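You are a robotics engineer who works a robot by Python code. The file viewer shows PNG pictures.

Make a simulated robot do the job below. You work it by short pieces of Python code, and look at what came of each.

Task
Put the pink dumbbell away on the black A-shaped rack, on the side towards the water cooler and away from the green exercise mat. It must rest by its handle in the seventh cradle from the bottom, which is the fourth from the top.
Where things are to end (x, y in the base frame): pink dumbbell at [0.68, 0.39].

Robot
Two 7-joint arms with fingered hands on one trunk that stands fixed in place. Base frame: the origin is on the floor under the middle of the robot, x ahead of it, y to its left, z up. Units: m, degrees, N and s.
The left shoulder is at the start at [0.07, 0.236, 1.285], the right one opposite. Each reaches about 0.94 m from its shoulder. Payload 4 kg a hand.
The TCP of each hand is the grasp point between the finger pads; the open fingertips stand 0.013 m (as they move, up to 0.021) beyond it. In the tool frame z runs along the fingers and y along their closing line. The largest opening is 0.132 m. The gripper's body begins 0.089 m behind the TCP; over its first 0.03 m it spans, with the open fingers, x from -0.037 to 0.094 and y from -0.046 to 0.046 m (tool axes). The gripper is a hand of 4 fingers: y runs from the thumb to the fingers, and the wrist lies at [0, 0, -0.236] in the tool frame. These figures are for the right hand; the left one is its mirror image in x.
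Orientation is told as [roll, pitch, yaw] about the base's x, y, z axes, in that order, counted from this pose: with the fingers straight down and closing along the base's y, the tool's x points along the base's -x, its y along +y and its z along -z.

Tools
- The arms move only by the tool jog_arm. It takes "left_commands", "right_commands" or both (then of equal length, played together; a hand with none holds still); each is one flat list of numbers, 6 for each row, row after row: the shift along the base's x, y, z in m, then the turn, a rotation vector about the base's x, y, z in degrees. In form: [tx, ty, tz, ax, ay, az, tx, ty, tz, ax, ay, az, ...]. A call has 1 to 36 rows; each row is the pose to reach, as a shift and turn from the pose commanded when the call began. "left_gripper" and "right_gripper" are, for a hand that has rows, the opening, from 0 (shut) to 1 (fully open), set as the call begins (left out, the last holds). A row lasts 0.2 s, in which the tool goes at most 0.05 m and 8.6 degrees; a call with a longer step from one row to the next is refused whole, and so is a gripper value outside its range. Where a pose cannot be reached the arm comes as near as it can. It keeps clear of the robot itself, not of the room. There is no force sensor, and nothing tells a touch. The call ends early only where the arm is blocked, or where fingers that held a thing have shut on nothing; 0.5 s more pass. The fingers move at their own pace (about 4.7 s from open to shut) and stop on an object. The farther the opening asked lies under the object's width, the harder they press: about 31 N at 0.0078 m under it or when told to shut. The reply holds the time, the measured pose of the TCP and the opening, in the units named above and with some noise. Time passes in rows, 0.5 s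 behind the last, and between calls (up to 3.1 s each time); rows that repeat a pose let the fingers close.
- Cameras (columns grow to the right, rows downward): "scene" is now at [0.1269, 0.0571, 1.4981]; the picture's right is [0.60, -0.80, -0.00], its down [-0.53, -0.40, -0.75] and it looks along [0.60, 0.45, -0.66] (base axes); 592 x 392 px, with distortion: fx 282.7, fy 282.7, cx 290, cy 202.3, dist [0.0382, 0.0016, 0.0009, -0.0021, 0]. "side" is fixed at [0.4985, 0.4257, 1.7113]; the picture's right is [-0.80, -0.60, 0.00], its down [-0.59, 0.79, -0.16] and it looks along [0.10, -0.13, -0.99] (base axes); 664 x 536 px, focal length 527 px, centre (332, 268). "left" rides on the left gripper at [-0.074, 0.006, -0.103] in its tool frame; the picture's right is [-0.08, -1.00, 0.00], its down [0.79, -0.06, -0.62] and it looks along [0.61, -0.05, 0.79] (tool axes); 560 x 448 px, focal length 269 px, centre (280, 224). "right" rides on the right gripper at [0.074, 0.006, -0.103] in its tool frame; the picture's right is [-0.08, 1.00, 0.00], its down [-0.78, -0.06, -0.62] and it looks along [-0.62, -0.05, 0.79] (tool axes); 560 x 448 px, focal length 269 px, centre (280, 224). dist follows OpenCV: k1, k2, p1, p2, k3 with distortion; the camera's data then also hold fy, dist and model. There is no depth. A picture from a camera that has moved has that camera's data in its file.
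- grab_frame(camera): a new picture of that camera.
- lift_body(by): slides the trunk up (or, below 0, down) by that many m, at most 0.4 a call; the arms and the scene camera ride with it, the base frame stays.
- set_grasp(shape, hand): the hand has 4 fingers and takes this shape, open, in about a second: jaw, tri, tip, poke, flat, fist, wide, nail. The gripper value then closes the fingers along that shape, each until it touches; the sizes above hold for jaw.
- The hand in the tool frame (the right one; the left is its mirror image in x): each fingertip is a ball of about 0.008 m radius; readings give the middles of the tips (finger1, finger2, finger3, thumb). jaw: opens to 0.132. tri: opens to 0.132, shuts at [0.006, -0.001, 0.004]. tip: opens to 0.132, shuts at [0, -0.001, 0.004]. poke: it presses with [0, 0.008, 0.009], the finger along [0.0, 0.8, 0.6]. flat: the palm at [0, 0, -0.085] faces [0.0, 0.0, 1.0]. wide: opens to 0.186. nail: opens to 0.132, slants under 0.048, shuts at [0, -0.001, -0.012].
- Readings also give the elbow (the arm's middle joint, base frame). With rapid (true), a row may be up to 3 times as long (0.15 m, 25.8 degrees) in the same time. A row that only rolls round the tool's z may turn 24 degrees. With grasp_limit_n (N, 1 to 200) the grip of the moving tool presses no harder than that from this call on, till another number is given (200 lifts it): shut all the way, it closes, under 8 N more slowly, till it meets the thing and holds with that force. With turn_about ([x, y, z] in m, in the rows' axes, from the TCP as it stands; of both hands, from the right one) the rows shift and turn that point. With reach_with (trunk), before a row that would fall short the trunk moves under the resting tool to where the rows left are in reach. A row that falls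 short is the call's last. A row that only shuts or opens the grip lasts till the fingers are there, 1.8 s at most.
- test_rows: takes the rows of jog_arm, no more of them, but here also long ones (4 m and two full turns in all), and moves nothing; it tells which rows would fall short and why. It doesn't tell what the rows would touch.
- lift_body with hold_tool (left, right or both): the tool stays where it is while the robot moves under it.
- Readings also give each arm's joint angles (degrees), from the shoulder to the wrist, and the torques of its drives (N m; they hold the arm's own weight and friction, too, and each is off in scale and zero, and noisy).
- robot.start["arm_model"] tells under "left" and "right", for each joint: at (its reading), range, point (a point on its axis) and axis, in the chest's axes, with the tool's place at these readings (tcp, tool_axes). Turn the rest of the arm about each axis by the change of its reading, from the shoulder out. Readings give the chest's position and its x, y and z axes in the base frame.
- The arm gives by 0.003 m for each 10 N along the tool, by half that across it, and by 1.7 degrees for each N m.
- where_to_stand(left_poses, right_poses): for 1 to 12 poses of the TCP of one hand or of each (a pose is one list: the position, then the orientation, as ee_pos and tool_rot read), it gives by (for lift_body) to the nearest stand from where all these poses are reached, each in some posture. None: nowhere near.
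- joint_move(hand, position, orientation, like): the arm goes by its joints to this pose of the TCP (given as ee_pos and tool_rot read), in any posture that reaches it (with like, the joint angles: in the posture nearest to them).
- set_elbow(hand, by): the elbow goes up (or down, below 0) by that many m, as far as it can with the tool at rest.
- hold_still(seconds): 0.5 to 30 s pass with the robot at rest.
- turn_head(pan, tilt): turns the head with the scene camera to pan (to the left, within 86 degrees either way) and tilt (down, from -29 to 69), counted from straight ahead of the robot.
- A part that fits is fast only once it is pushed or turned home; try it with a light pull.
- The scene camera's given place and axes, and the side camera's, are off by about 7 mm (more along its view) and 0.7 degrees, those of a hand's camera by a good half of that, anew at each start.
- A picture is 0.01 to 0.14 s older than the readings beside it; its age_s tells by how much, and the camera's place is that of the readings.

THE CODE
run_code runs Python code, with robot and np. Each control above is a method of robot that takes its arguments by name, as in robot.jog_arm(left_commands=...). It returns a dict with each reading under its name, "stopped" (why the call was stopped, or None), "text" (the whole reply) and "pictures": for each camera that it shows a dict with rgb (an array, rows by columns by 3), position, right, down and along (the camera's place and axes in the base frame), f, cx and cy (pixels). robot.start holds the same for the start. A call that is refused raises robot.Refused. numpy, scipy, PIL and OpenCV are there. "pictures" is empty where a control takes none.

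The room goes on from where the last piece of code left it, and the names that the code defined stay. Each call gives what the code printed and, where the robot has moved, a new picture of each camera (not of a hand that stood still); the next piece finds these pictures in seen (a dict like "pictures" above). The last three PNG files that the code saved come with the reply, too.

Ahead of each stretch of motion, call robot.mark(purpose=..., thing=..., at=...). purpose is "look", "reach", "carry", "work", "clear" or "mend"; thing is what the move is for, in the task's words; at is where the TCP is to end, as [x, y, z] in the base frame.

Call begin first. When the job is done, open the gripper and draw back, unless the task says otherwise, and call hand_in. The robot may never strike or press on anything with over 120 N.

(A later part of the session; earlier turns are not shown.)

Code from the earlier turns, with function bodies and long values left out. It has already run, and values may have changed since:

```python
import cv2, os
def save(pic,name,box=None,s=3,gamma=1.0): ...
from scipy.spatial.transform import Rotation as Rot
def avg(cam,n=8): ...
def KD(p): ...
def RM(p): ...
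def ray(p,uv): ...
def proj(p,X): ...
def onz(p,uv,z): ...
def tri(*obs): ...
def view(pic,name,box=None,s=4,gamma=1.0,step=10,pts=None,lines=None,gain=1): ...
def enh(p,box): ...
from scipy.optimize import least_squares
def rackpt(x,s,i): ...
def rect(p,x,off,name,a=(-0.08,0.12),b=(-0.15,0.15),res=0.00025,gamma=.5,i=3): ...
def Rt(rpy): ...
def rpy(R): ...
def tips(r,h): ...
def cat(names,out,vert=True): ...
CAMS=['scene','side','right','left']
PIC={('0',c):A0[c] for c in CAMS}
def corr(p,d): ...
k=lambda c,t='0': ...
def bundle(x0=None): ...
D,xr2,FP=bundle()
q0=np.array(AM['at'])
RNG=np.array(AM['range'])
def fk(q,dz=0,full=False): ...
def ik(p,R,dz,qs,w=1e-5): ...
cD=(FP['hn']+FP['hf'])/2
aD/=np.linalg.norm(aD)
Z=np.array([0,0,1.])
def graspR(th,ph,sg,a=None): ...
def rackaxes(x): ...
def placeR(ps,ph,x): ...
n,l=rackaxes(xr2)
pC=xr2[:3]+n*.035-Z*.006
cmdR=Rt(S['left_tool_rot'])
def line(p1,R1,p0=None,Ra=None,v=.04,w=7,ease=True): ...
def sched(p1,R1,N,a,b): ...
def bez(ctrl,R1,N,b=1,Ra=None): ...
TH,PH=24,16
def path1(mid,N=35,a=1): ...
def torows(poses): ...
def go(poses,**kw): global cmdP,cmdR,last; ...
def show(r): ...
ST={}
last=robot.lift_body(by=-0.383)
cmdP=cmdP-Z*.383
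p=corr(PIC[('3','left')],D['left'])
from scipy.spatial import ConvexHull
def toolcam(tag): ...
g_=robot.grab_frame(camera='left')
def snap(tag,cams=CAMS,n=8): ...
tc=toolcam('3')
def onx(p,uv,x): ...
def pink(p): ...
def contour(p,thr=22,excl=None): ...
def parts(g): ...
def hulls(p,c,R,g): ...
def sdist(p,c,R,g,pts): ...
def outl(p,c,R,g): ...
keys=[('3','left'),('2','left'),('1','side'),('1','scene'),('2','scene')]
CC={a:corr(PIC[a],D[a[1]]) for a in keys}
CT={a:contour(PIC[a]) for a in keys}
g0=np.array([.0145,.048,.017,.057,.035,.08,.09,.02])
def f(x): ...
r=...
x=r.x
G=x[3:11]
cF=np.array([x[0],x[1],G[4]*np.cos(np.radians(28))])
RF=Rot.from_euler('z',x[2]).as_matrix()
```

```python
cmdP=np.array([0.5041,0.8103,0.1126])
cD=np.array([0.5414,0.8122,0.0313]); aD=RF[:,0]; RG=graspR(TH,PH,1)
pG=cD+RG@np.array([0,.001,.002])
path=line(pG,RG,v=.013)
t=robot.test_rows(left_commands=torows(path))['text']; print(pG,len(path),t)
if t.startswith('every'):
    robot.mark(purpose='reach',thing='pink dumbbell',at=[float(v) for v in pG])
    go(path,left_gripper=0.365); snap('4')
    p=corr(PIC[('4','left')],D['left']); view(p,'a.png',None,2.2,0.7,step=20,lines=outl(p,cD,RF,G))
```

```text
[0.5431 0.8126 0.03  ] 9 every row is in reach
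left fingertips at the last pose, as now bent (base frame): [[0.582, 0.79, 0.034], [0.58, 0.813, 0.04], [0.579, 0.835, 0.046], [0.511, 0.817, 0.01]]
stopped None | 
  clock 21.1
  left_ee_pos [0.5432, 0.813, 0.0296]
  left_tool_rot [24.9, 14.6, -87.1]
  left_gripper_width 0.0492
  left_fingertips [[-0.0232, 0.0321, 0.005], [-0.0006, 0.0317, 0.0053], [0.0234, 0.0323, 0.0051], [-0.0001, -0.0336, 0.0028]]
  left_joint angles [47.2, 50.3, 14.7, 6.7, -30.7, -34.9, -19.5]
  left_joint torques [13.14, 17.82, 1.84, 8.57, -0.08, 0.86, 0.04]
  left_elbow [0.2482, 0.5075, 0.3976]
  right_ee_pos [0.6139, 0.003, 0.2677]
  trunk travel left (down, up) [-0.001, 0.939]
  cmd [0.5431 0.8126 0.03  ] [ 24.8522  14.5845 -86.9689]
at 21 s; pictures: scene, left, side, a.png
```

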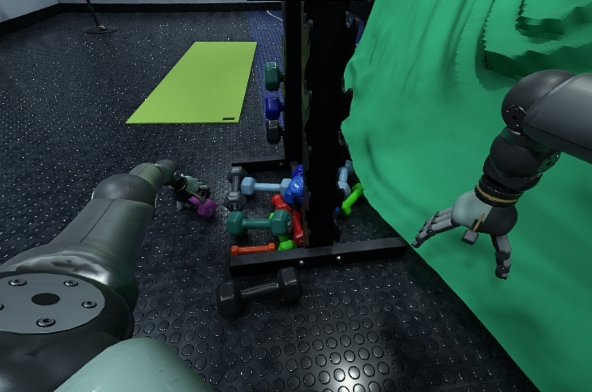

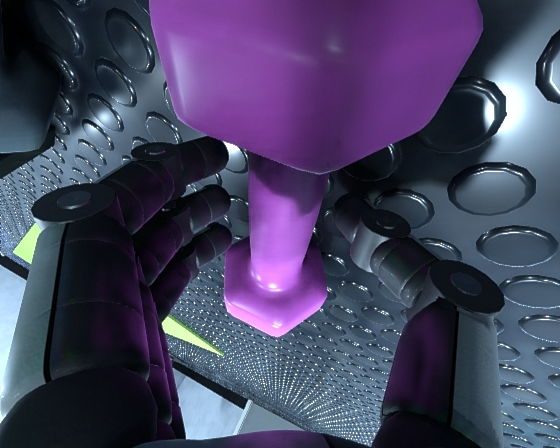

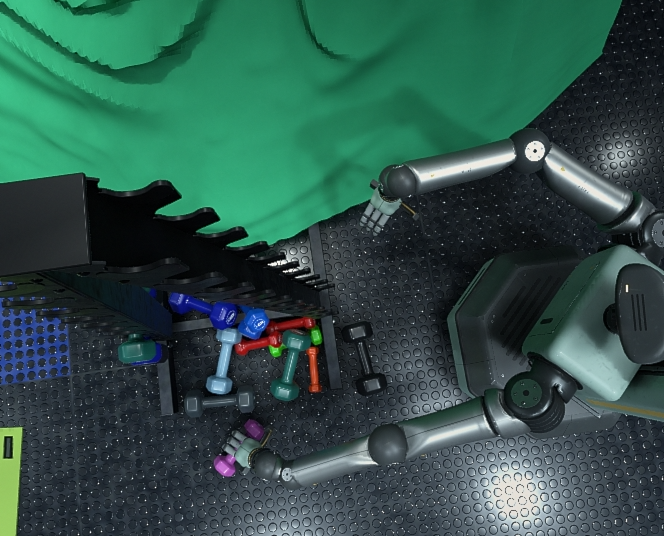

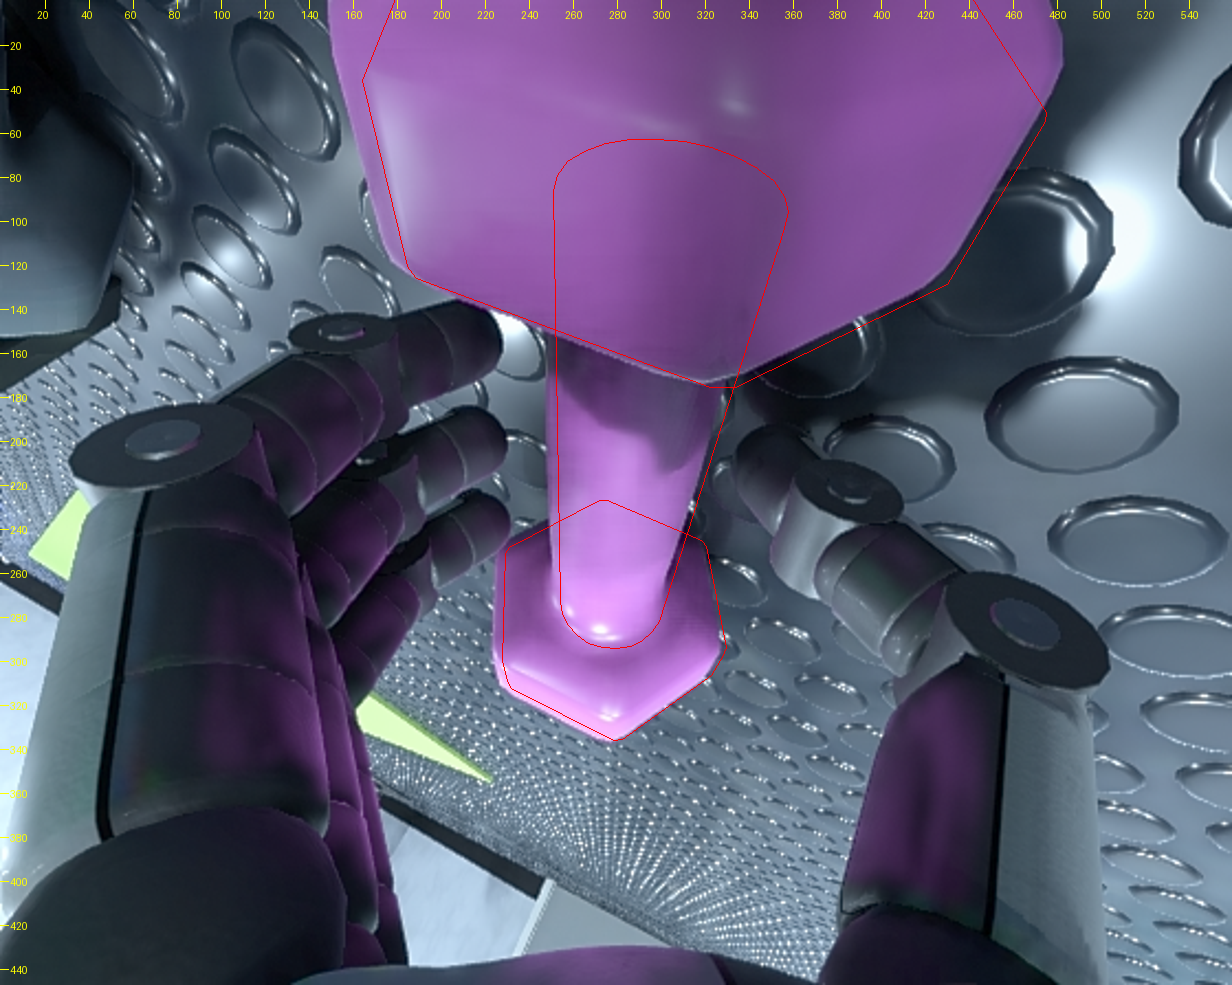

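```python
go([(cmdP,cmdR)],left_gripper=0.0); snap('5',['left'])
p=corr(PIC[('5','left')],D['left']); view(p,'a.png',None,2.2,0.7,step=20,lines=outl(p,cD,RF,G))
```

```text
stopped None | 
  clock 23.8
  left_ee_pos [0.5441, 0.8118, 0.0292]
  left_tool_rot [24.9, 14.8, -87.1]
  left_gripper_width 0.0249
  left_fingertips [[-0.0227, 0.0157, 0.0048], [0.0, 0.0193, 0.0051], [0.0226, 0.0209, 0.0044], [-0.0003, -0.0195, 0.0023]]
  left_joint angles [46.9, 50.0, 16.3, 6.9, -29.6, -35.5, -21.1]
  left_joint torques [15.59, 19.38, 2.22, 9.92, -0.3, 1.28, -0.07]
  left_elbow [0.2479, 0.5071, 0.3969]
  right_ee_pos [0.6149, 0.0039, 0.2686]
  trunk travel left (down, up) [-0.001, 0.939]
  cmd [0.5431 0.8126 0.03  ] [ 24.8522  14.5845 -86.9689]
at 24 s; pictures: scene, left, side, a.png
```

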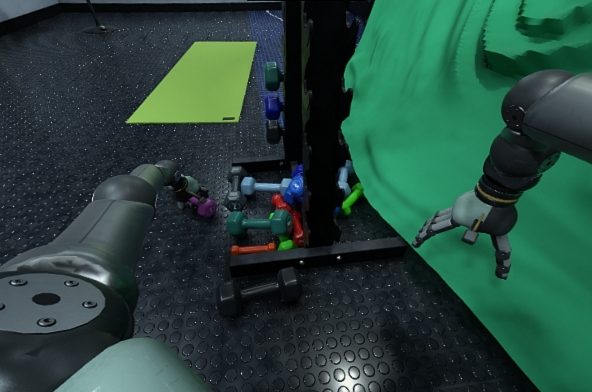

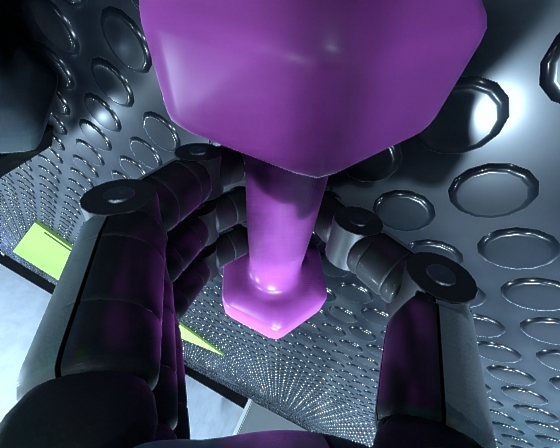

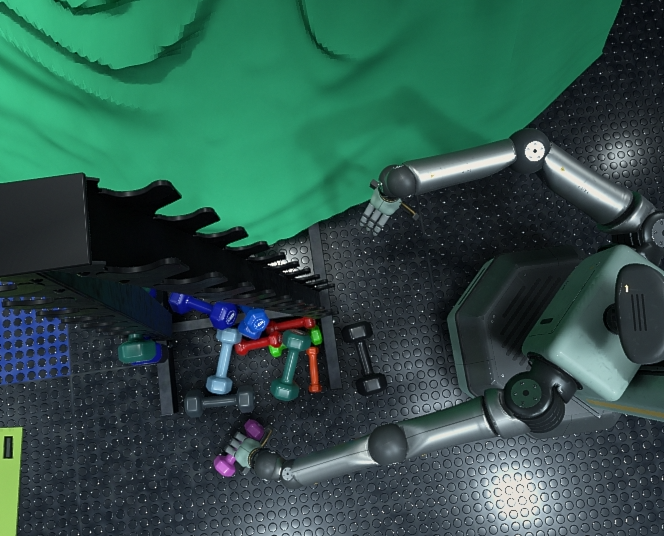

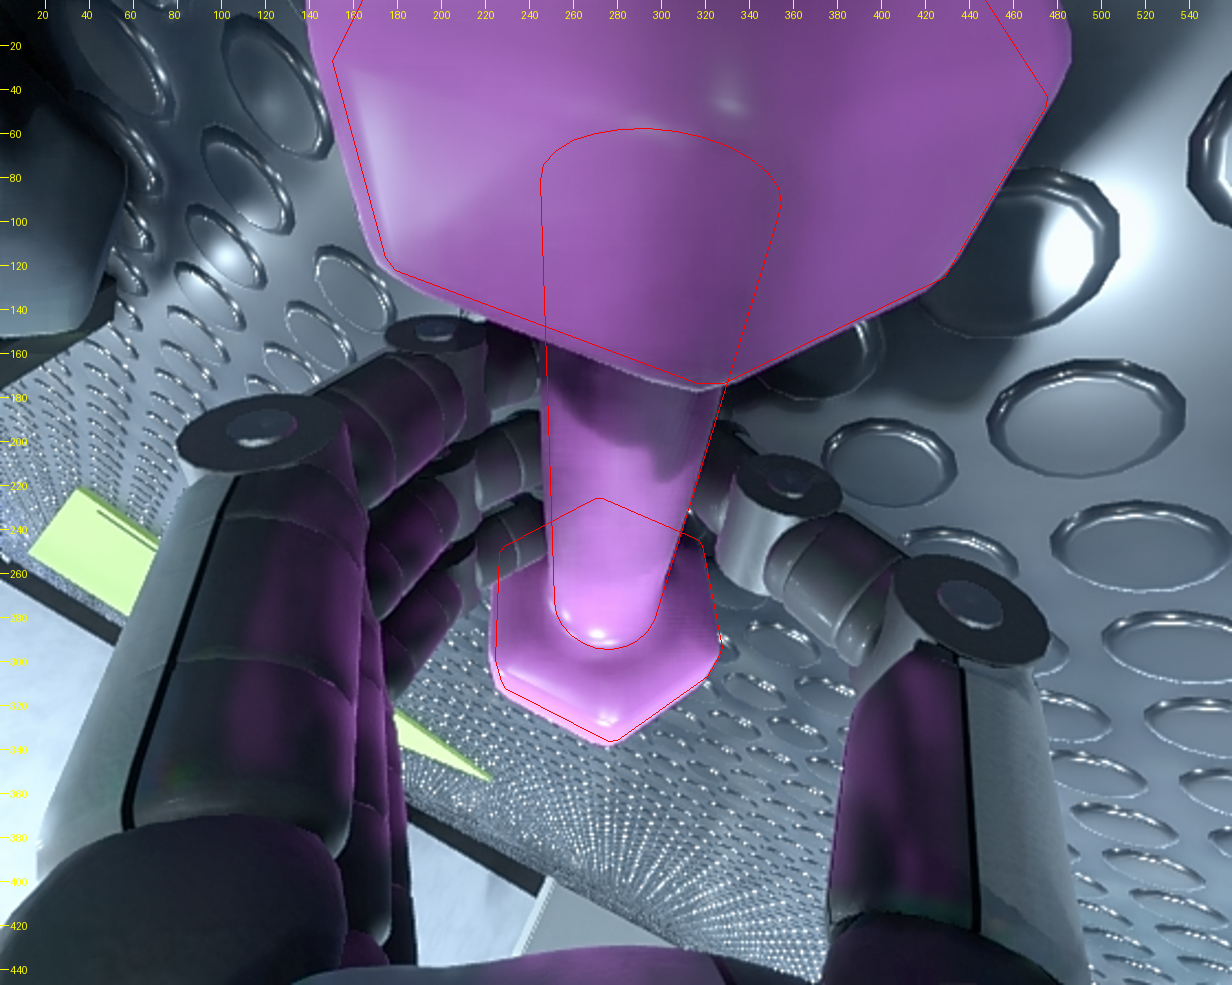

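```python
robot.mark(purpose='carry',thing='pink dumbbell',at=[float(v) for v in pC])
go(line(cmdP+np.array([-.008,-.006,.07]),cmdR,v=.015)); snap('6',['left'])
def fitheld(tag,x0,excl=None,name='a.png'):
    p=dict(tcN); p['rgb']=PIC[(tag,'left')]['rgb']; ct=contour(p,excl=excl)
    r=least_squares(lambda x:sdist(p,x[:3],Rot.from_rotvec(x[3:]).as_matrix(),G,ct),x0,loss='cauchy',f_scale=2,x_scale=[.001]*3+[.02]*3)
    R=Rot.from_rotvec(r.x[3:]).as_matrix()
    print(tag,'in hand',r.x[:3],'axis',R[:,0],'lean',np.degrees(np.arcsin(R[1:,0])),np.median(np.abs(r.fun)))
    view(p,name,None,2,0.7,step=20,lines=outl(p,r.x[:3],R,G)); return r.x
tcs=[toolcam(t) for t in '3456']; tcN=dict(tcs[0])
for a in ('position','right','down','along'): tcN[a]=np.mean([t[a] for t in tcs],0)
# refine shape with the close views
keys=[('3','left'),('4','left'),('5','left'),('2','left'),('1','side')]
CC={a:corr(PIC[a],D[a[1]]) for a in keys}; CT={a:contour(PIC[a]) for a in keys}
def f(x):
    g=x[3:11]; c=np.array([x[0],x[1],g[4]*np.cos(np.radians(28))]); R=Rot.from_euler('z',x[2]).as_matrix()
    off=x[11:].reshape(-1,3)
    return np.concatenate([sdist(CC[a],c+o,R,g,CT[a]) for a,o in zip(keys,off)]+[(g-g0)/.005,off.ravel()/.0004])
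r=least_squares(f,np.r_[cD[:2],np.arctan2(aD[1],aD[0]),G,np.zeros(15)],loss='soft_l1',x_scale=.001); G=r.x[3:11]; print(r.x)
Rh_=Rt(ST['5']['left_tool_rot']); xh=np.r_[Rh_.T@(cD-ST['5']['left_ee_pos']),Rot.from_matrix(Rh_.T@RF).as_rotvec()]
xh=fitheld('5',xh); xh=fitheld('6',xh)
```

```text
stopped None | 
  clock 26.2
  left_ee_pos [0.5374, 0.8079, 0.1006]
  left_tool_rot [24.7, 14.6, -87.2]
  left_gripper_width 0.0233
  left_fingertips [[-0.0227, 0.0157, 0.0048], [0.0007, 0.0173, 0.0046], [0.0231, 0.0189, 0.0049], [0.0001, -0.0224, 0.003]]
  left_joint angles [31.0, 54.9, 15.1, 36.2, -52.2, -41.3, 11.8]
  left_joint torques [19.67, 32.49, 8.24, 15.55, 2.04, 2.6, -0.09]
  left_elbow [0.1945, 0.5231, 0.3736]
  right_ee_pos [0.6151, 0.0041, 0.2682]
  trunk travel left (down, up) [-0.001, 0.939]
  cmd [0.5351 0.8066 0.1   ] [ 24.8522  14.5845 -86.9689]
[ 0.5425  0.8153  1.5096  0.0147  0.0527  0.0214  0.068   0.0373  0.077   0.0791  0.019   0.0001  0.0006 -0.0019  0.0019  0.0002 -0.0012  0.0009
  0.0011 -0.0013 -0.0026 -0.0005  0.0002 -0.0019 -0.0028 -0.    ]
5 in hand [0.0068 0.0005 0.0001] axis [0.9623 0.0054 0.2719] lean [ 0.3085 15.7745] 10.817673352755975
6 in hand [ 0.0068 -0.001   0.0015] axis [0.9592 0.0042 0.2826] lean [ 0.2416 16.4158] 8.080706358430028
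at 26 s; pictures: scene, left, side, a.png
```

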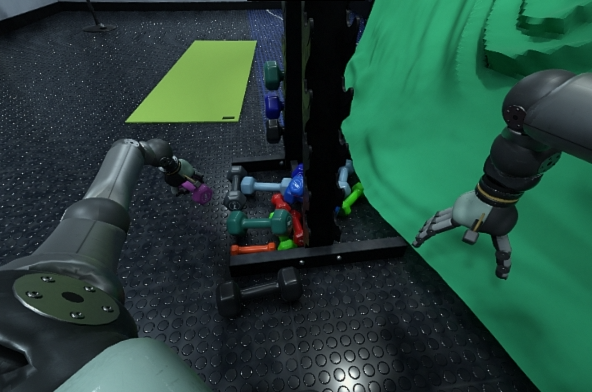

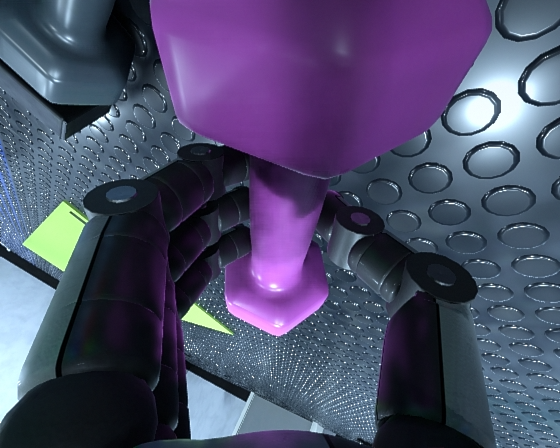

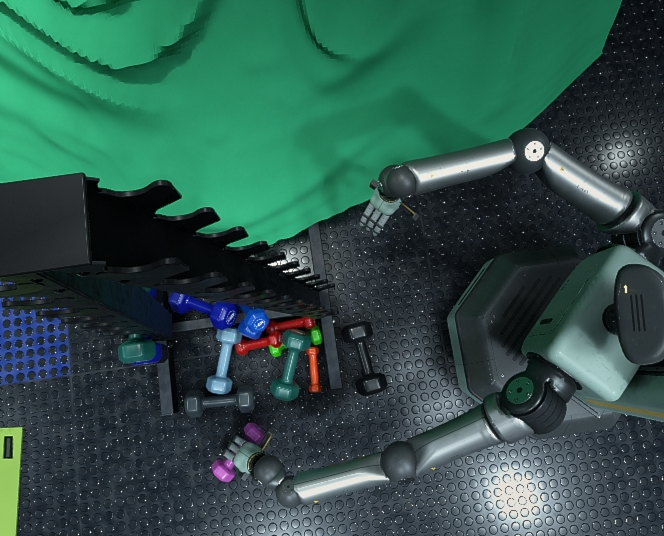

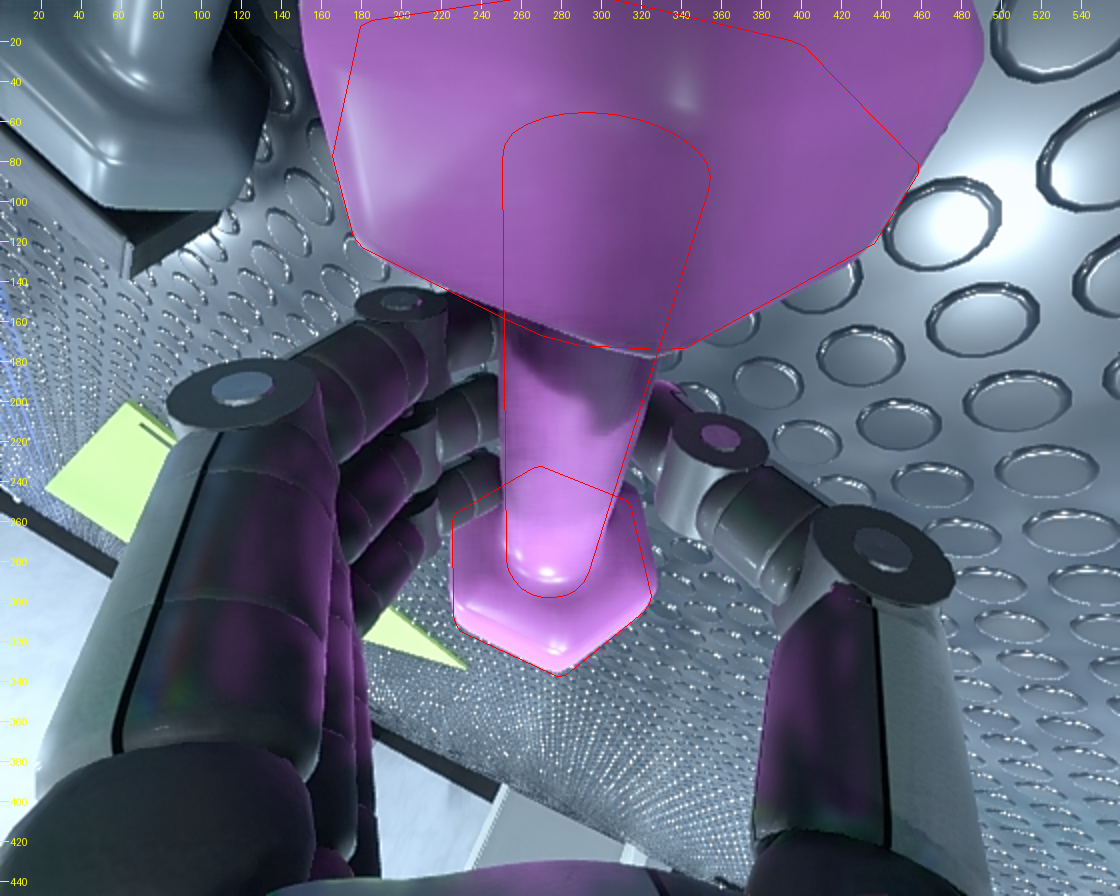

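```python
from scipy.ndimage import map_coordinates
def edges(p,c,R,g,rad=8,stp=4,minj=18):
    pk=cv2.GaussianBlur(pink(p),(0,0),.6); H,W=pk.shape; out=[]
    for L in outl(p,c,R,g):
        seg=np.diff(L,axis=0); ln=np.linalg.norm(seg,axis=1); cs=np.r_[0,np.cumsum(ln)]
        ss=np.arange(0,cs[-1],stp); j=np.searchsorted(cs,ss,'right')-1
        U=L[j]+seg[j]*((ss-cs[j])/ln[j])[:,None]; N=np.c_[seg[j,1],-seg[j,0]]/ln[j,None]
        ok=(sdist(p,c,R,g,U)>-.2)&(U[:,0]>rad)&(U[:,1]>rad)&(U[:,0]<W-rad)&(U[:,1]<H-rad)
        t=np.arange(-rad,rad+.01,.25)
        for u,nn in zip(U[ok],N[ok]):
            v=map_coordinates(pk,(u+t[:,None]*nn)[:,::-1].T,order=1); d=v[:-8]-v[8:]; i=np.argmax(d)
            if d[i]>minj and 0<i<len(d)-1: out.append(u+nn*t[i+4])
    return np.array(out)
G=np.array([.015,.05,.018,.059,.0358,.079,.088,.022]); x=np.r_[cD[:2],np.arctan2(aD[1],aD[0]),G,np.zeros(15)]; g0=G.copy()
for it in range(3):
    CT={a:edges(CC[a],np.r_[x[:2],.0313]+o,Rot.from_euler('z',x[2]).as_matrix(),x[3:11],rad=(12,6,4)[it] if a[0] in '45' else 3,stp=5 if a[0] in '345' else 2) for a,o in zip(keys,x[11:].reshape(-1,3))}
    r=least_squares(f,x,loss='soft_l1',x_scale=.001); x=r.x
G=x[3:11]; print(x,np.median(np.abs(r.fun)))
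def fitheld(tag,x,name='a.png'):
    p=dict(tcN); p['rgb']=PIC[(tag,'left')]['rgb']
    for rad in (16,8,4):
        ct=edges(p,x[:3],Rot.from_rotvec(x[3:]).as_matrix(),G,rad)
        r=least_squares(lambda x:sdist(p,x[:3],Rot.from_rotvec(x[3:]).as_matrix(),G,ct),x,loss='soft_l1',x_scale=[.001]*3+[.02]*3); x=r.x
    R=Rot.from_rotvec(x[3:]).as_matrix()
    print(tag,'in hand',x[:3],'axis',R[:,0],'lean',np.degrees(np.arcsin(R[1:,0])),np.median(np.abs(r.fun)),len(ct))
    view(p,name,None,2,0.7,step=20,lines=outl(p,x[:3],R,G)); return x
xh=np.r_[Rh_.T@(cD-ST['5']['left_ee_pos']),Rot.from_matrix(Rh_.T@RF).as_rotvec()]
xh=fitheld('5',xh); xh=fitheld('6',xh)
print('f pip',onx(tcN,(121,193),-.034),'dip',onx(tcN,(201,150),-.033),'t pip',onx(tcN,(441,274),-.012),'dip',onx(tcN,(359,218),-.011))
RP=placeR(0,PH,xr2)
rk=lambda a,b,c,x=None:(xr2 if x is None else x)[:3]+n*a+l*b+Z*c
for up in (.4,.5,.6,.7,.763):
    o=Z*up; s=cmdP+o
    path=bez([cmdP,rk(-.03,.36,0)*[1,1,0]+Z*(s[2]+.875)/2-o,rk(-.13,.16,.024)-o,rk(-.07,0,.024)-o],RP,22)
    path+=[(rk(a,0,c)-o,RP) for a,c in [(0,.023),(.036,-.006),(-.06,0)]]
    print(up,robot.test_rows(left_commands=torows(path))['text'].split('\n')[0][-300:])
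    for a in (-.07,.036):
        q,e=ik(rk(a,0,.01),RP,up-.763,np.array([20,0,-20,80,60,0,0.])); print('   ',q.round(),round(e,4))
```

```text
[ 0.5417  0.811   1.5042  0.0154  0.0535  0.0264  0.0591  0.0356  0.0807  0.0873  0.0257  0.0004  0.0011  0.      0.001  -0.0009  0.001   0.0001
 -0.      0.0014 -0.0016  0.0003  0.     -0.0005 -0.0003 -0.0001] 0.26637209122310423
5 in hand [-0.0009  0.0004 -0.0047] axis [0.961  0.0005 0.2766] lean [ 0.0276 16.0602] 0.2621087736054335 184
6 in hand [-0.0011 -0.0008 -0.0035] axis [0.9579 0.0023 0.2871] lean [ 0.1294 16.6843] 0.2711222232435091 189
f pip [-0.034   0.0438 -0.0441] dip [-0.033   0.031  -0.0125] t pip [-0.012  -0.0495 -0.0455] dip [-0.011  -0.0301 -0.0168]
0.4  hand would fall short: row 12, 13, 15, 16, 17, 18, 19, 20, 21, 22, 23, 24, 25 (row 12: joint 4 at its end (1 is at the shoulder); short by 0.007 m and 1.0 degrees; the last pose is in reach with the trunk moved by 0.35 m; with reach_with the robot looks for a place from which the rows are in reach)
    [ 33. -20. -16. 103.  82.   1. -51.] 0.0
    [ 43.  -8. -12.  87.  80. -11. -40.] 0.0
0.5 left hand would fall short: row 15, 16, 17, 18, 19, 20, 21, 22, 23, 25 (row 15: joint 6 at its end (1 is at the shoulder); short by 0.005 m and 1.0 degrees; the last pose is in reach with the trunk moved by 0.25 m; with reach_with the robot looks for a place from which the rows are in reach)
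    [ 24. -16. -18.  97.  82.   2. -35.] 0.0
    [ 34.  -7. -12.  82.  78.  -8. -26.] 0.0
0.6 left hand would fall short: row 16, 17, 18, 19, 20, 21, 22, 23, 25 (row 16: joint 6 at its end (1 is at the shoulder); short by 0.009 m and 2.0 degrees; the last pose is in reach with the trunk moved by 0.15 m; with reach_with the robot looks for a place from which the rows are in reach)
    [ 19. -13. -19.  85.  82.   4. -18.] 0.0
    [ 30.  -7. -12.  70.  75.  -3. -10.] 0.0
0.7 left hand would fall short: row 14, 15, 16, 17, 18, 19, 20, 21, 22, 23, 24, 25 (row 14: the arm would meet the robot's body; short by 0.028 m and 4.0 degrees; the last pose is in reach with the trunk moved by 0.05 m; with reach_with the robot looks for a place from which the rows are in reach)
    [ 18. -14. -15.  66.  80.   8.   1.] 0.0
    [32. -9. -6. 48. 72.  7.  7.] 0.0
0.763 left hand would fall short: row 15, 16, 17, 18, 19, 20, 21, 22, 23, 24, 25 (row 15: the arm would meet the robot's body; short by 0.023 m and 4.0 degrees; another posture of the arm reaches the last pose; with reach_with the robot looks for a place from which the rows are in reach)
    [ 23. -17.  -7.  48.  79.  16.  13.] 0.0
    [ 39. -16.  23.  32.  59.  35.   6.] 0.0
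at 26 s; pictures: scene, side, a.png
```

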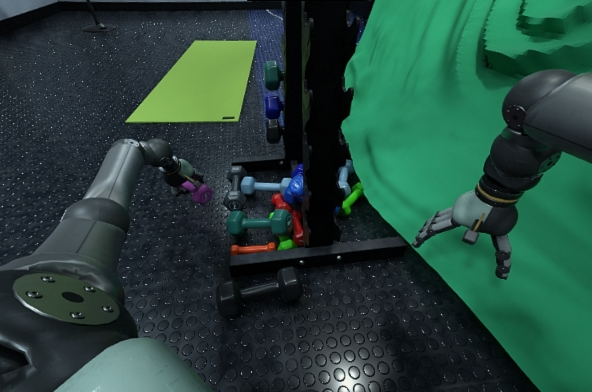

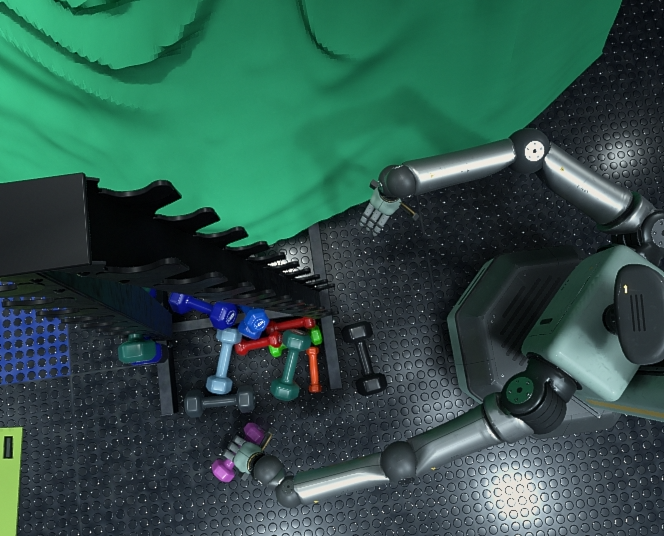

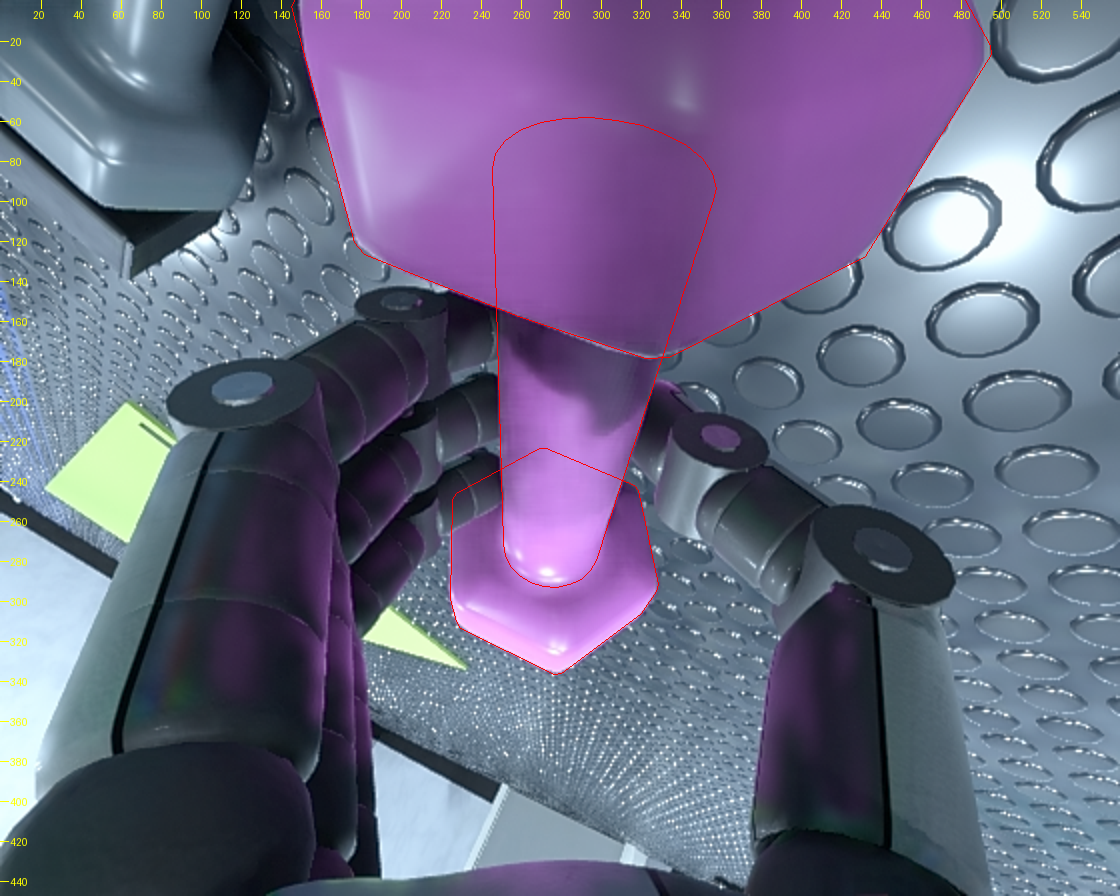

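```python
def swivel_set(p,R,dz):
    # all postures for this pose, by elbow swivel
    out=[]; sh=fk(q0,dz,True)[2][1]; wr=p-R[:,2]*.236; a=(wr-sh)/np.linalg.norm(wr-sh)
    e0=-Z+a*a[2]; e0/=np.linalg.norm(e0); e1=np.cross(a,e0)
    q=np.array([30,-15,10,60,60,0,0.])
    for sw in range(-30,121,15):
        def f(q):
            b,B,J=fk(q,dz,True); e=J[3]-sh
            return np.r_[b-p,.3*Rot.from_matrix(B@R.T).as_rotvec(),.05*(np.arctan2(e@e1,e@e0)-np.radians(sw))]
        r=least_squares(f,q,x_scale=30,max_nfev=60); q=r.x
        out.append((sw,q.round(),round(float(np.min(np.minimum(q-RNG[:,0],RNG[:,1]-q)))),round(float(np.linalg.norm(r.fun)),4),fk(q,dz,True)[2][3].round(2)))
    return out
for dz in (-.1,0):
    for a in (-.07,.036):
        print(dz,a)
        for o in swivel_set(rk(a,0,.01),RP,dz): print('  ',*o)
for ps in (0,10,20):
    R_=placeR(ps,PH,xr2)
    print(ps,[robot.where_to_stand(left_poses=[list(rk(a,0,c))+list(rpy(R_)) for a,c in L])['text'] for L in ([(-.06,.024)],[(0,.023)],[(.036,-.006)],[(-.06,.024),(0,.023),(.036,-.006)])])
```

```text
-0.1 -0.07
   -30 [ 16. -21.  -5.  78.  70.  16. -12.] 2 0.0 [0.19 0.11 0.88]
   -15 [ 18. -12. -19.  74.  83.   4.  -6.] 1 0.0 [0.2  0.15 0.87]
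   0 [ 23.  -4. -33.  70.  94.  -8.  -2.] -10 0.0 [0.23 0.19 0.88]
   15 [ 28.   2. -47.  65. 103. -22.   0.] -19 0.0 [0.25 0.22 0.89]
   30 [ 34.   6. -62.  61. 113. -36.   0.] -29 0.0 [0.28 0.24 0.91]
   45 [ 42.   7. -77.  55. 123. -51.  -3.] -39 0.0 [0.31 0.25 0.93]
   60 [ 49.   5. -94.  45. 139. -67. -12.] -55 0.0 [0.33 0.24 0.95]
   75 [  55.   -8. -107.   14.  180.  -92.  -54.] -96 0.001 [0.34 0.16 0.98]
   90 [  55.   -8. -107.   14.  180.  -92.  -54.] -96 0.001 [0.34 0.16 0.98]
   105 [  55.   -8. -107.   14.  180.  -92.  -54.] -96 0.0036 [0.34 0.16 0.98]
   120 [  55.   -8. -107.   14.  180.  -92.  -54.] -96 0.0015 [0.34 0.16 0.98]
-0.1 0.036
   -30 [ 29. -16.   6.  63.  62.  15.  -9.] 7 0.0 [0.26 0.14 0.91]
   -15 [ 30.  -8. -10.  58.  74.   2.   1.] 10 0.0 [0.27 0.18 0.9 ]
   0 [ 33.  -1. -26.  53.  82. -12.   8.] 2 0.0 [0.28 0.22 0.91]
   15 [ 36.   5. -42.  49.  89. -27.  14.] -5 0.0 [0.29 0.24 0.92]
   30 [ 41.   9. -60.  45.  94. -43.  18.] -10 0.0 [0.31 0.26 0.93]
   45 [ 46.  12. -78.  41.  99. -60.  22.] -15 0.0 [0.33 0.28 0.95]
   60 [ 52.  13. -97.  38. 102. -78.  26.] -18 0.0 [0.34 0.28 0.97]
   75 [  57.   12. -117.   33.  106.  -97.   29.] -22 0.0 [0.35 0.28 0.99]
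   90 [  62.    9. -140.   28.  109. -120.   33.] -25 0.0 [0.36 0.27 1.  ]
   105 [  65.    8. -152.   30.  108. -131.   38.] -24 0.0 [0.37 0.27 1.01]
   120 [  68.    5. -169.   28.  111. -147.   42.] -32 0.0019 [0.38 0.26 1.02]
0 -0.07
   -30 [ 23. -16. -11.  47.  81.  13.  15.] 3 0.0 [0.23 0.14 0.99]
   -15 [ 27.  -9. -31.  39.  90.  -7.  23.] -6 0.0 [0.25 0.16 0.99]
   0 [ 31.  -5. -54.  31.  97. -30.  29.] -13 0.0 [0.27 0.18 1.  ]
   15 [ 37.  -2. -84.  23. 101. -61.  35.] -17 0.0 [0.28 0.19 1.01]
   30 [  43.   -2. -119.   16.  103.  -97.   40.] -19 0.0 [0.29 0.2  1.02]
   45 [  46.   -2. -141.   14.  103. -119.   43.] -19 0.0 [0.3  0.2  1.03]
   60 [  48.   -2. -156.   14.  103. -134.   45.] -19 0.0 [0.31 0.21 1.03]
   75 [  50.   -3. -166.   15.  103. -144.   48.] -29 0.0 [0.32 0.21 1.04]
   90 [  52.   -3. -171.   18.  102. -150.   50.] -35 0.0 [0.32 0.21 1.05]
   105 [  55.   -3. -172.   23.  101. -150.   53.] -35 0.0 [0.33 0.21 1.06]
   120 [  59.    0. -163.   36.   93. -140.   62.] -25 0.0011 [0.35 0.23 1.08]
0 0.036
   -30 [ 37.  -7. -14.  26.  76.   3.  27.] 8 0.0118 [0.3  0.18 1.03]
   -15 [ 43.  -0. -82.  10.  69. -60.  64.] 8 0.0 [0.31 0.2  1.03]
   0 [ 43.   2. -86.  13.  69. -64.  64.] 11 0.0 [0.31 0.21 1.03]
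   15 [ 44.   3. -90.  16.  68. -68.  65.] 14 0.0 [0.31 0.23 1.03]
   30 [ 44.   5. -94.  19.  68. -72.  67.] 16 0.0 [0.31 0.24 1.03]
   45 [ 46.   7. -98.  22.  66. -77.  69.] 18 0.0 [0.32 0.25 1.04]
   60 [  47.   10. -104.   26.   64.  -82.   73.] 20 0.0 [0.32 0.26 1.04]
   75 [  50.   12. -109.   32.   59.  -87.   78.] 25 0.0 [0.33 0.28 1.05]
   90 [  53.   16. -114.   40.   49.  -93.   89.] 22 0.0 [0.34 0.3  1.07]
   105 [  59.   21. -111.   52.    4.  -97.  129.] 18 0.0 [0.35 0.33 1.1 ]
   120 [  60.   14. -104.   40.  -48.  -93.  174.] -2 0.0 [0.36 0.29 1.11]
0 ['by: 0.8', 'by: 0.1', 'by: 0.1', 'by: None']
10 ['by: 0.8', 'by: 0.6', 'by: 0.2', 'by: 0.8']
20 ['by: 0.7', 'by: 0.6', 'by: 0.4', 'by: 0.7']
at 26 s; pictures: scene, side
```

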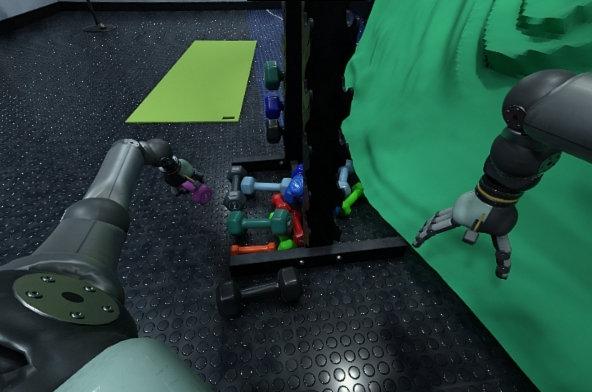

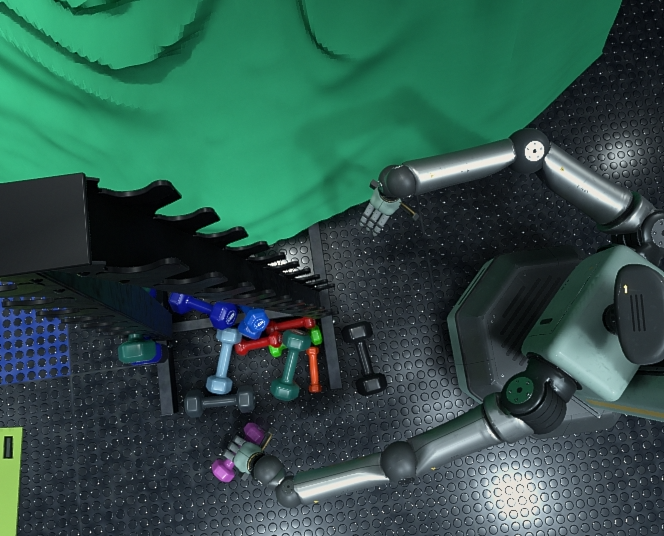

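```python
def q5set(p,R,dz,q,vals):
    out=[]
    for v in vals:
        def f(q):
            b,B=fk(q,dz); return np.r_[b-p,.3*Rot.from_matrix(B@R.T).as_rotvec(),.001*(q[4]-v)]
        r=least_squares(f,q,x_scale=30,max_nfev=60); q=r.x
        out.append((round(float(np.min(np.minimum(q-RNG[:,0],RNG[:,1]-q)))),q.round(),round(float(np.linalg.norm(r.fun)),4),fk(q,dz,True)[2][3].round(2)))
    return out
for ps in (0,8):
  for dz in (-.05,0,.02,.04):
    for a,c in ((-.04,.024),(0,.023),(.038,-.008)):
        print(ps,dz,a,end=' ')
        for o in q5set(rk(a,0,c),placeR(ps,16.5,xr2),dz,np.array([55,15,-100,50,0,-100,100.]),[10,45]): print('|',*o,end=' ')
        print()
```

```text
0 -0.05 -0.04 | -1 [  66.   27. -115.   77.   10. -116.  122.] 0.0 [0.36 0.37 1.09] | -4 [  71.   21. -133.   73.   45. -119.   98.] 0.0 [0.38 0.34 1.11] 
0 -0.05 0 | 5 [  66.   28. -114.   72.   10. -110.  121.] 0.0 [0.36 0.37 1.09] | 3 [  69.   23. -128.   67.   45. -112.   95.] 0.0 [0.37 0.35 1.1 ] 
0 -0.05 0.038 | 14 [  62.   24. -112.   59.   10. -101.  122.] 0.0 [0.35 0.35 1.07] | 15 [  60.   21. -119.   51.   45. -100.   93.] 0.0 [0.35 0.33 1.05] 
0 0 -0.04 | 3 [  61.   23. -115.   67.   10. -112.  125.] 0.0 [0.35 0.34 1.11] | 1 [  63.   18. -129.   62.   45. -114.   99.] 0.0 [0.36 0.32 1.11] 
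0 0 0 | 10 [  60.   23. -113.   61.   10. -105.  124.] 0.0 [0.35 0.34 1.11] | 9 [  60.   19. -123.   54.   45. -106.   96.] 0.0 [0.35 0.32 1.1 ] 
0 0 0.038 | 21 [  56.   18. -111.   44.   10.  -94.  125.] 0.0 [0.35 0.31 1.09] | 27 [  50.   12. -110.   31.   45.  -88.   93.] 0.0 [0.33 0.28 1.05] 
0 0.02 -0.04 | 5 [  58.   21. -114.   63.   10. -110.  126.] 0.0 [0.35 0.33 1.12] | 4 [  59.   16. -127.   56.   45. -111.   99.] 0.0 [0.35 0.31 1.11] 
0 0.02 0 | 12 [  58.   21. -113.   56.   10. -103.  125.] 0.0 [0.35 0.33 1.12] | 13 [  56.   17. -121.   48.   45. -102.   96.] 0.0 [0.34 0.31 1.1 ] 
0 0.02 0.038 | 24 [  53.   14. -110.   36.   10.  -91.  126.] 0.0 [0.34 0.29 1.09] | 8 [  44.    2. -100.   10.   44.  -74.   93.] 0.0012 [0.31 0.22 1.05] 
0 0.04 -0.04 | 8 [  56.   18. -114.   58.   10. -107.  127.] 0.0 [0.34 0.32 1.12] | 7 [  55.   14. -125.   50.   45. -108.   99.] 0.0 [0.34 0.3  1.11] 
0 0.04 0 | 15 [  56.   18. -113.   50.   10. -100.  126.] 0.0 [0.34 0.31 1.12] | 17 [  52.   14. -117.   40.   45.  -98.   96.] 0.0 [0.33 0.29 1.1 ] 
0 0.04 0.038 | 21 [  49.    8. -109.   23.   10.  -84.  126.] 0.0 [0.33 0.25 1.09] | 8 [  44.    2. -101.   10.   40.  -75.   98.] 0.0102 [0.31 0.22 1.07] 
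8 -0.05 -0.04 | 2 [  64.   31. -107.   82.   10. -113.  115.] 0.0 [0.35 0.39 1.09] | -2 [  71.   25. -125.   78.   45. -117.   92.] 0.0 [0.37 0.36 1.11] 
8 -0.05 0 | 8 [  64.   32. -105.   77.   10. -107.  114.] 0.0 [0.35 0.39 1.09] | 6 [  68.   27. -120.   72.   45. -109.   89.] 0.0 [0.36 0.37 1.1 ] 
8 -0.05 0.038 | 16 [  61.   29. -104.   65.   10.  -99.  115.] 0.0 [0.35 0.38 1.07] | 17 [  60.   25. -111.   59.   45.  -98.   86.] 0.0 [0.35 0.36 1.06] 
8 0 -0.04 | 6 [  60.   27. -107.   74.   10. -109.  119.] 0.0 [0.34 0.37 1.11] | 3 [  63.   22. -122.   69.   45. -112.   94.] 0.0 [0.36 0.34 1.12] 
8 0 0 | 12 [  60.   27. -106.   68.   10. -103.  118.] 0.0 [0.34 0.37 1.11] | 11 [  60.   23. -116.   62.   45. -104.   90.] 0.0 [0.35 0.35 1.11] 
8 0 0.038 | 21 [  57.   23. -104.   54.   10.  -94.  118.] 0.0 [0.34 0.34 1.1 ] | 25 [  52.   19. -105.   45.   45.  -90.   87.] 0.0 [0.33 0.32 1.07] 
8 0.02 -0.04 | 8 [  58.   25. -108.   70.   10. -107.  120.] 0.0 [0.34 0.36 1.12] | 6 [  60.   21. -121.   64.   45. -109.   94.] 0.0 [0.35 0.33 1.12] 
8 0.02 0 | 14 [  58.   25. -106.   63.   10. -101.  119.] 0.0 [0.34 0.36 1.12] | 14 [  57.   21. -114.   57.   45. -101.   90.] 0.0 [0.34 0.34 1.11] 
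8 0.02 0.038 | 24 [  55.   20. -104.   48.   10.  -91.  119.] 0.0 [0.34 0.33 1.1 ] | 30 [  49.   15. -101.   37.   45.  -85.   87.] 0.0 [0.32 0.3  1.07] 
8 0.04 -0.04 | 10 [  56.   23. -108.   65.   10. -105.  122.] 0.0 [0.34 0.34 1.13] | 9 [  57.   19. -119.   59.   45. -106.   94.] 0.0 [0.34 0.32 1.13] 
8 0.04 0 | 16 [  56.   23. -106.   59.   10.  -99.  120.] 0.0 [0.34 0.34 1.13] | 17 [  54.   19. -112.   51.   45.  -98.   91.] 0.0 [0.33 0.32 1.11] 
8 0.04 0.038 | 28 [  52.   17. -103.   40.   10.  -87.  120.] 0.0 [0.34 0.31 1.11] | 22 [ 45.   8. -95.  24.  45. -76.  86.] 0.0 [0.31 0.26 1.08]
at 26 s; pictures: none, as the robot has not moved
```

```python
for ps in (3,8):
  RP=placeR(ps,16.6,xr2)
  for up in (.76,.78,.8):
    o=Z*up
    path=bez([cmdP,rk(-.0,.33,.03)-o,rk(-.09,.16,.03)-o,rk(-.048,0,.028)-o],RP,22)
    path+=[(rk(a,0,c)-o,RP) for a,c in [(0,.023),(.04,-.008),(-.04,0)]]
    print(ps,up,robot.test_rows(left_commands=torows(path))['text'].split('\n')[0][-300:])
```

```text
3 0.76 every row is in reach
3 0.78 every row is in reach
3 0.8 every row is in reach
8 0.76 every row is in reach
8 0.78 every row is in reach
8 0.8 every row is in reach
at 26 s; pictures: scene, side
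```

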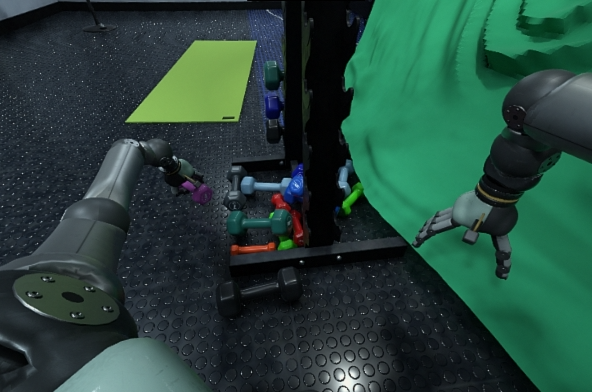

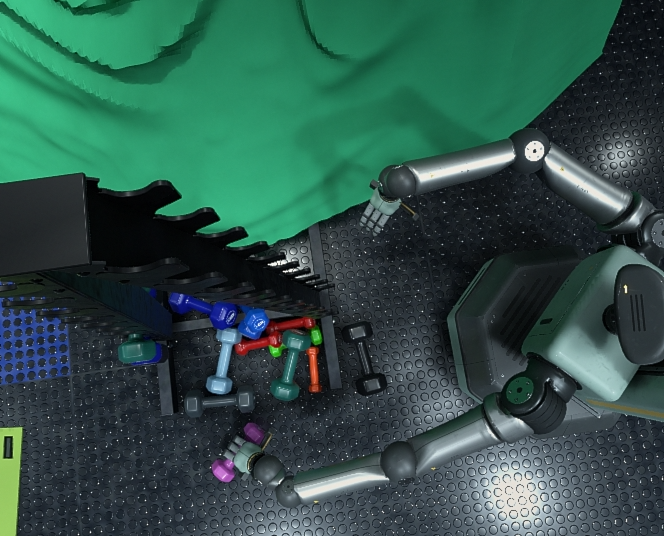

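```python
last=robot.lift_body(by=0.395); show(last); snap('7')
if last['stopped'] is None and last['left_gripper_width']>.018:
    last=robot.lift_body(by=0.395); show(last); snap('8'); xh=fitheld('8',xh)
cmdP=cmdP+np.array([.0026,.0014,.79]); print(cmdP)
```

```text
stopped None | 
  clock 31.5
  left_ee_pos [0.5381, 0.8099, 0.4936]
  left_tool_rot [24.7, 14.5, -87.3]
  left_gripper_width 0.0233
  left_fingertips [[-0.0227, 0.0157, 0.0048], [0.0007, 0.0173, 0.0046], [0.0231, 0.0189, 0.0049], [0.0001, -0.0224, 0.003]]
  left_joint angles [30.6, 54.5, 16.3, 36.5, -52.2, -42.1, 11.2]
  left_joint torques [18.92, 34.07, 8.56, 16.38, 1.93, 2.5, 0.03]
  left_elbow [0.1945, 0.5287, 0.7661]
  right_ee_pos [0.6151, 0.0042, 0.6639]
  trunk travel left (down, up) [-0.396, 0.544]
  cmd [0.5351 0.8066 0.1   ] [ 24.8522  14.5845 -86.9689]
stopped None | 
  clock 36.7
  left_ee_pos [0.5386, 0.8113, 0.8872]
  left_tool_rot [24.6, 14.4, -87.3]
  left_gripper_width 0.0231
  left_fingertips [[-0.0227, 0.0157, 0.0048], [0.0007, 0.0173, 0.0046], [0.0231, 0.0189, 0.0049], [0.0001, -0.0224, 0.003]]
  left_joint angles [30.2, 54.6, 16.4, 36.7, -52.5, -42.0, 11.5]
  left_joint torques [19.43, 34.07, 8.38, 16.57, 1.97, 2.65, 0.06]
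  left_elbow [0.1948, 0.5255, 1.1595]
  right_ee_pos [0.6168, 0.0047, 1.0581]
  trunk travel left (down, up) [-0.791, 0.149]
  cmd [0.5351 0.8066 0.1   ] [ 24.8522  14.5845 -86.9689]
8 in hand [-0.001  -0.0009 -0.0034] axis [0.9576 0.0022 0.2882] lean [ 0.1275 16.753 ] 0.26037901153338794 191
[0.5377 0.808  0.89  ]
at 37 s; pictures: scene, right, left, side, a.png
```

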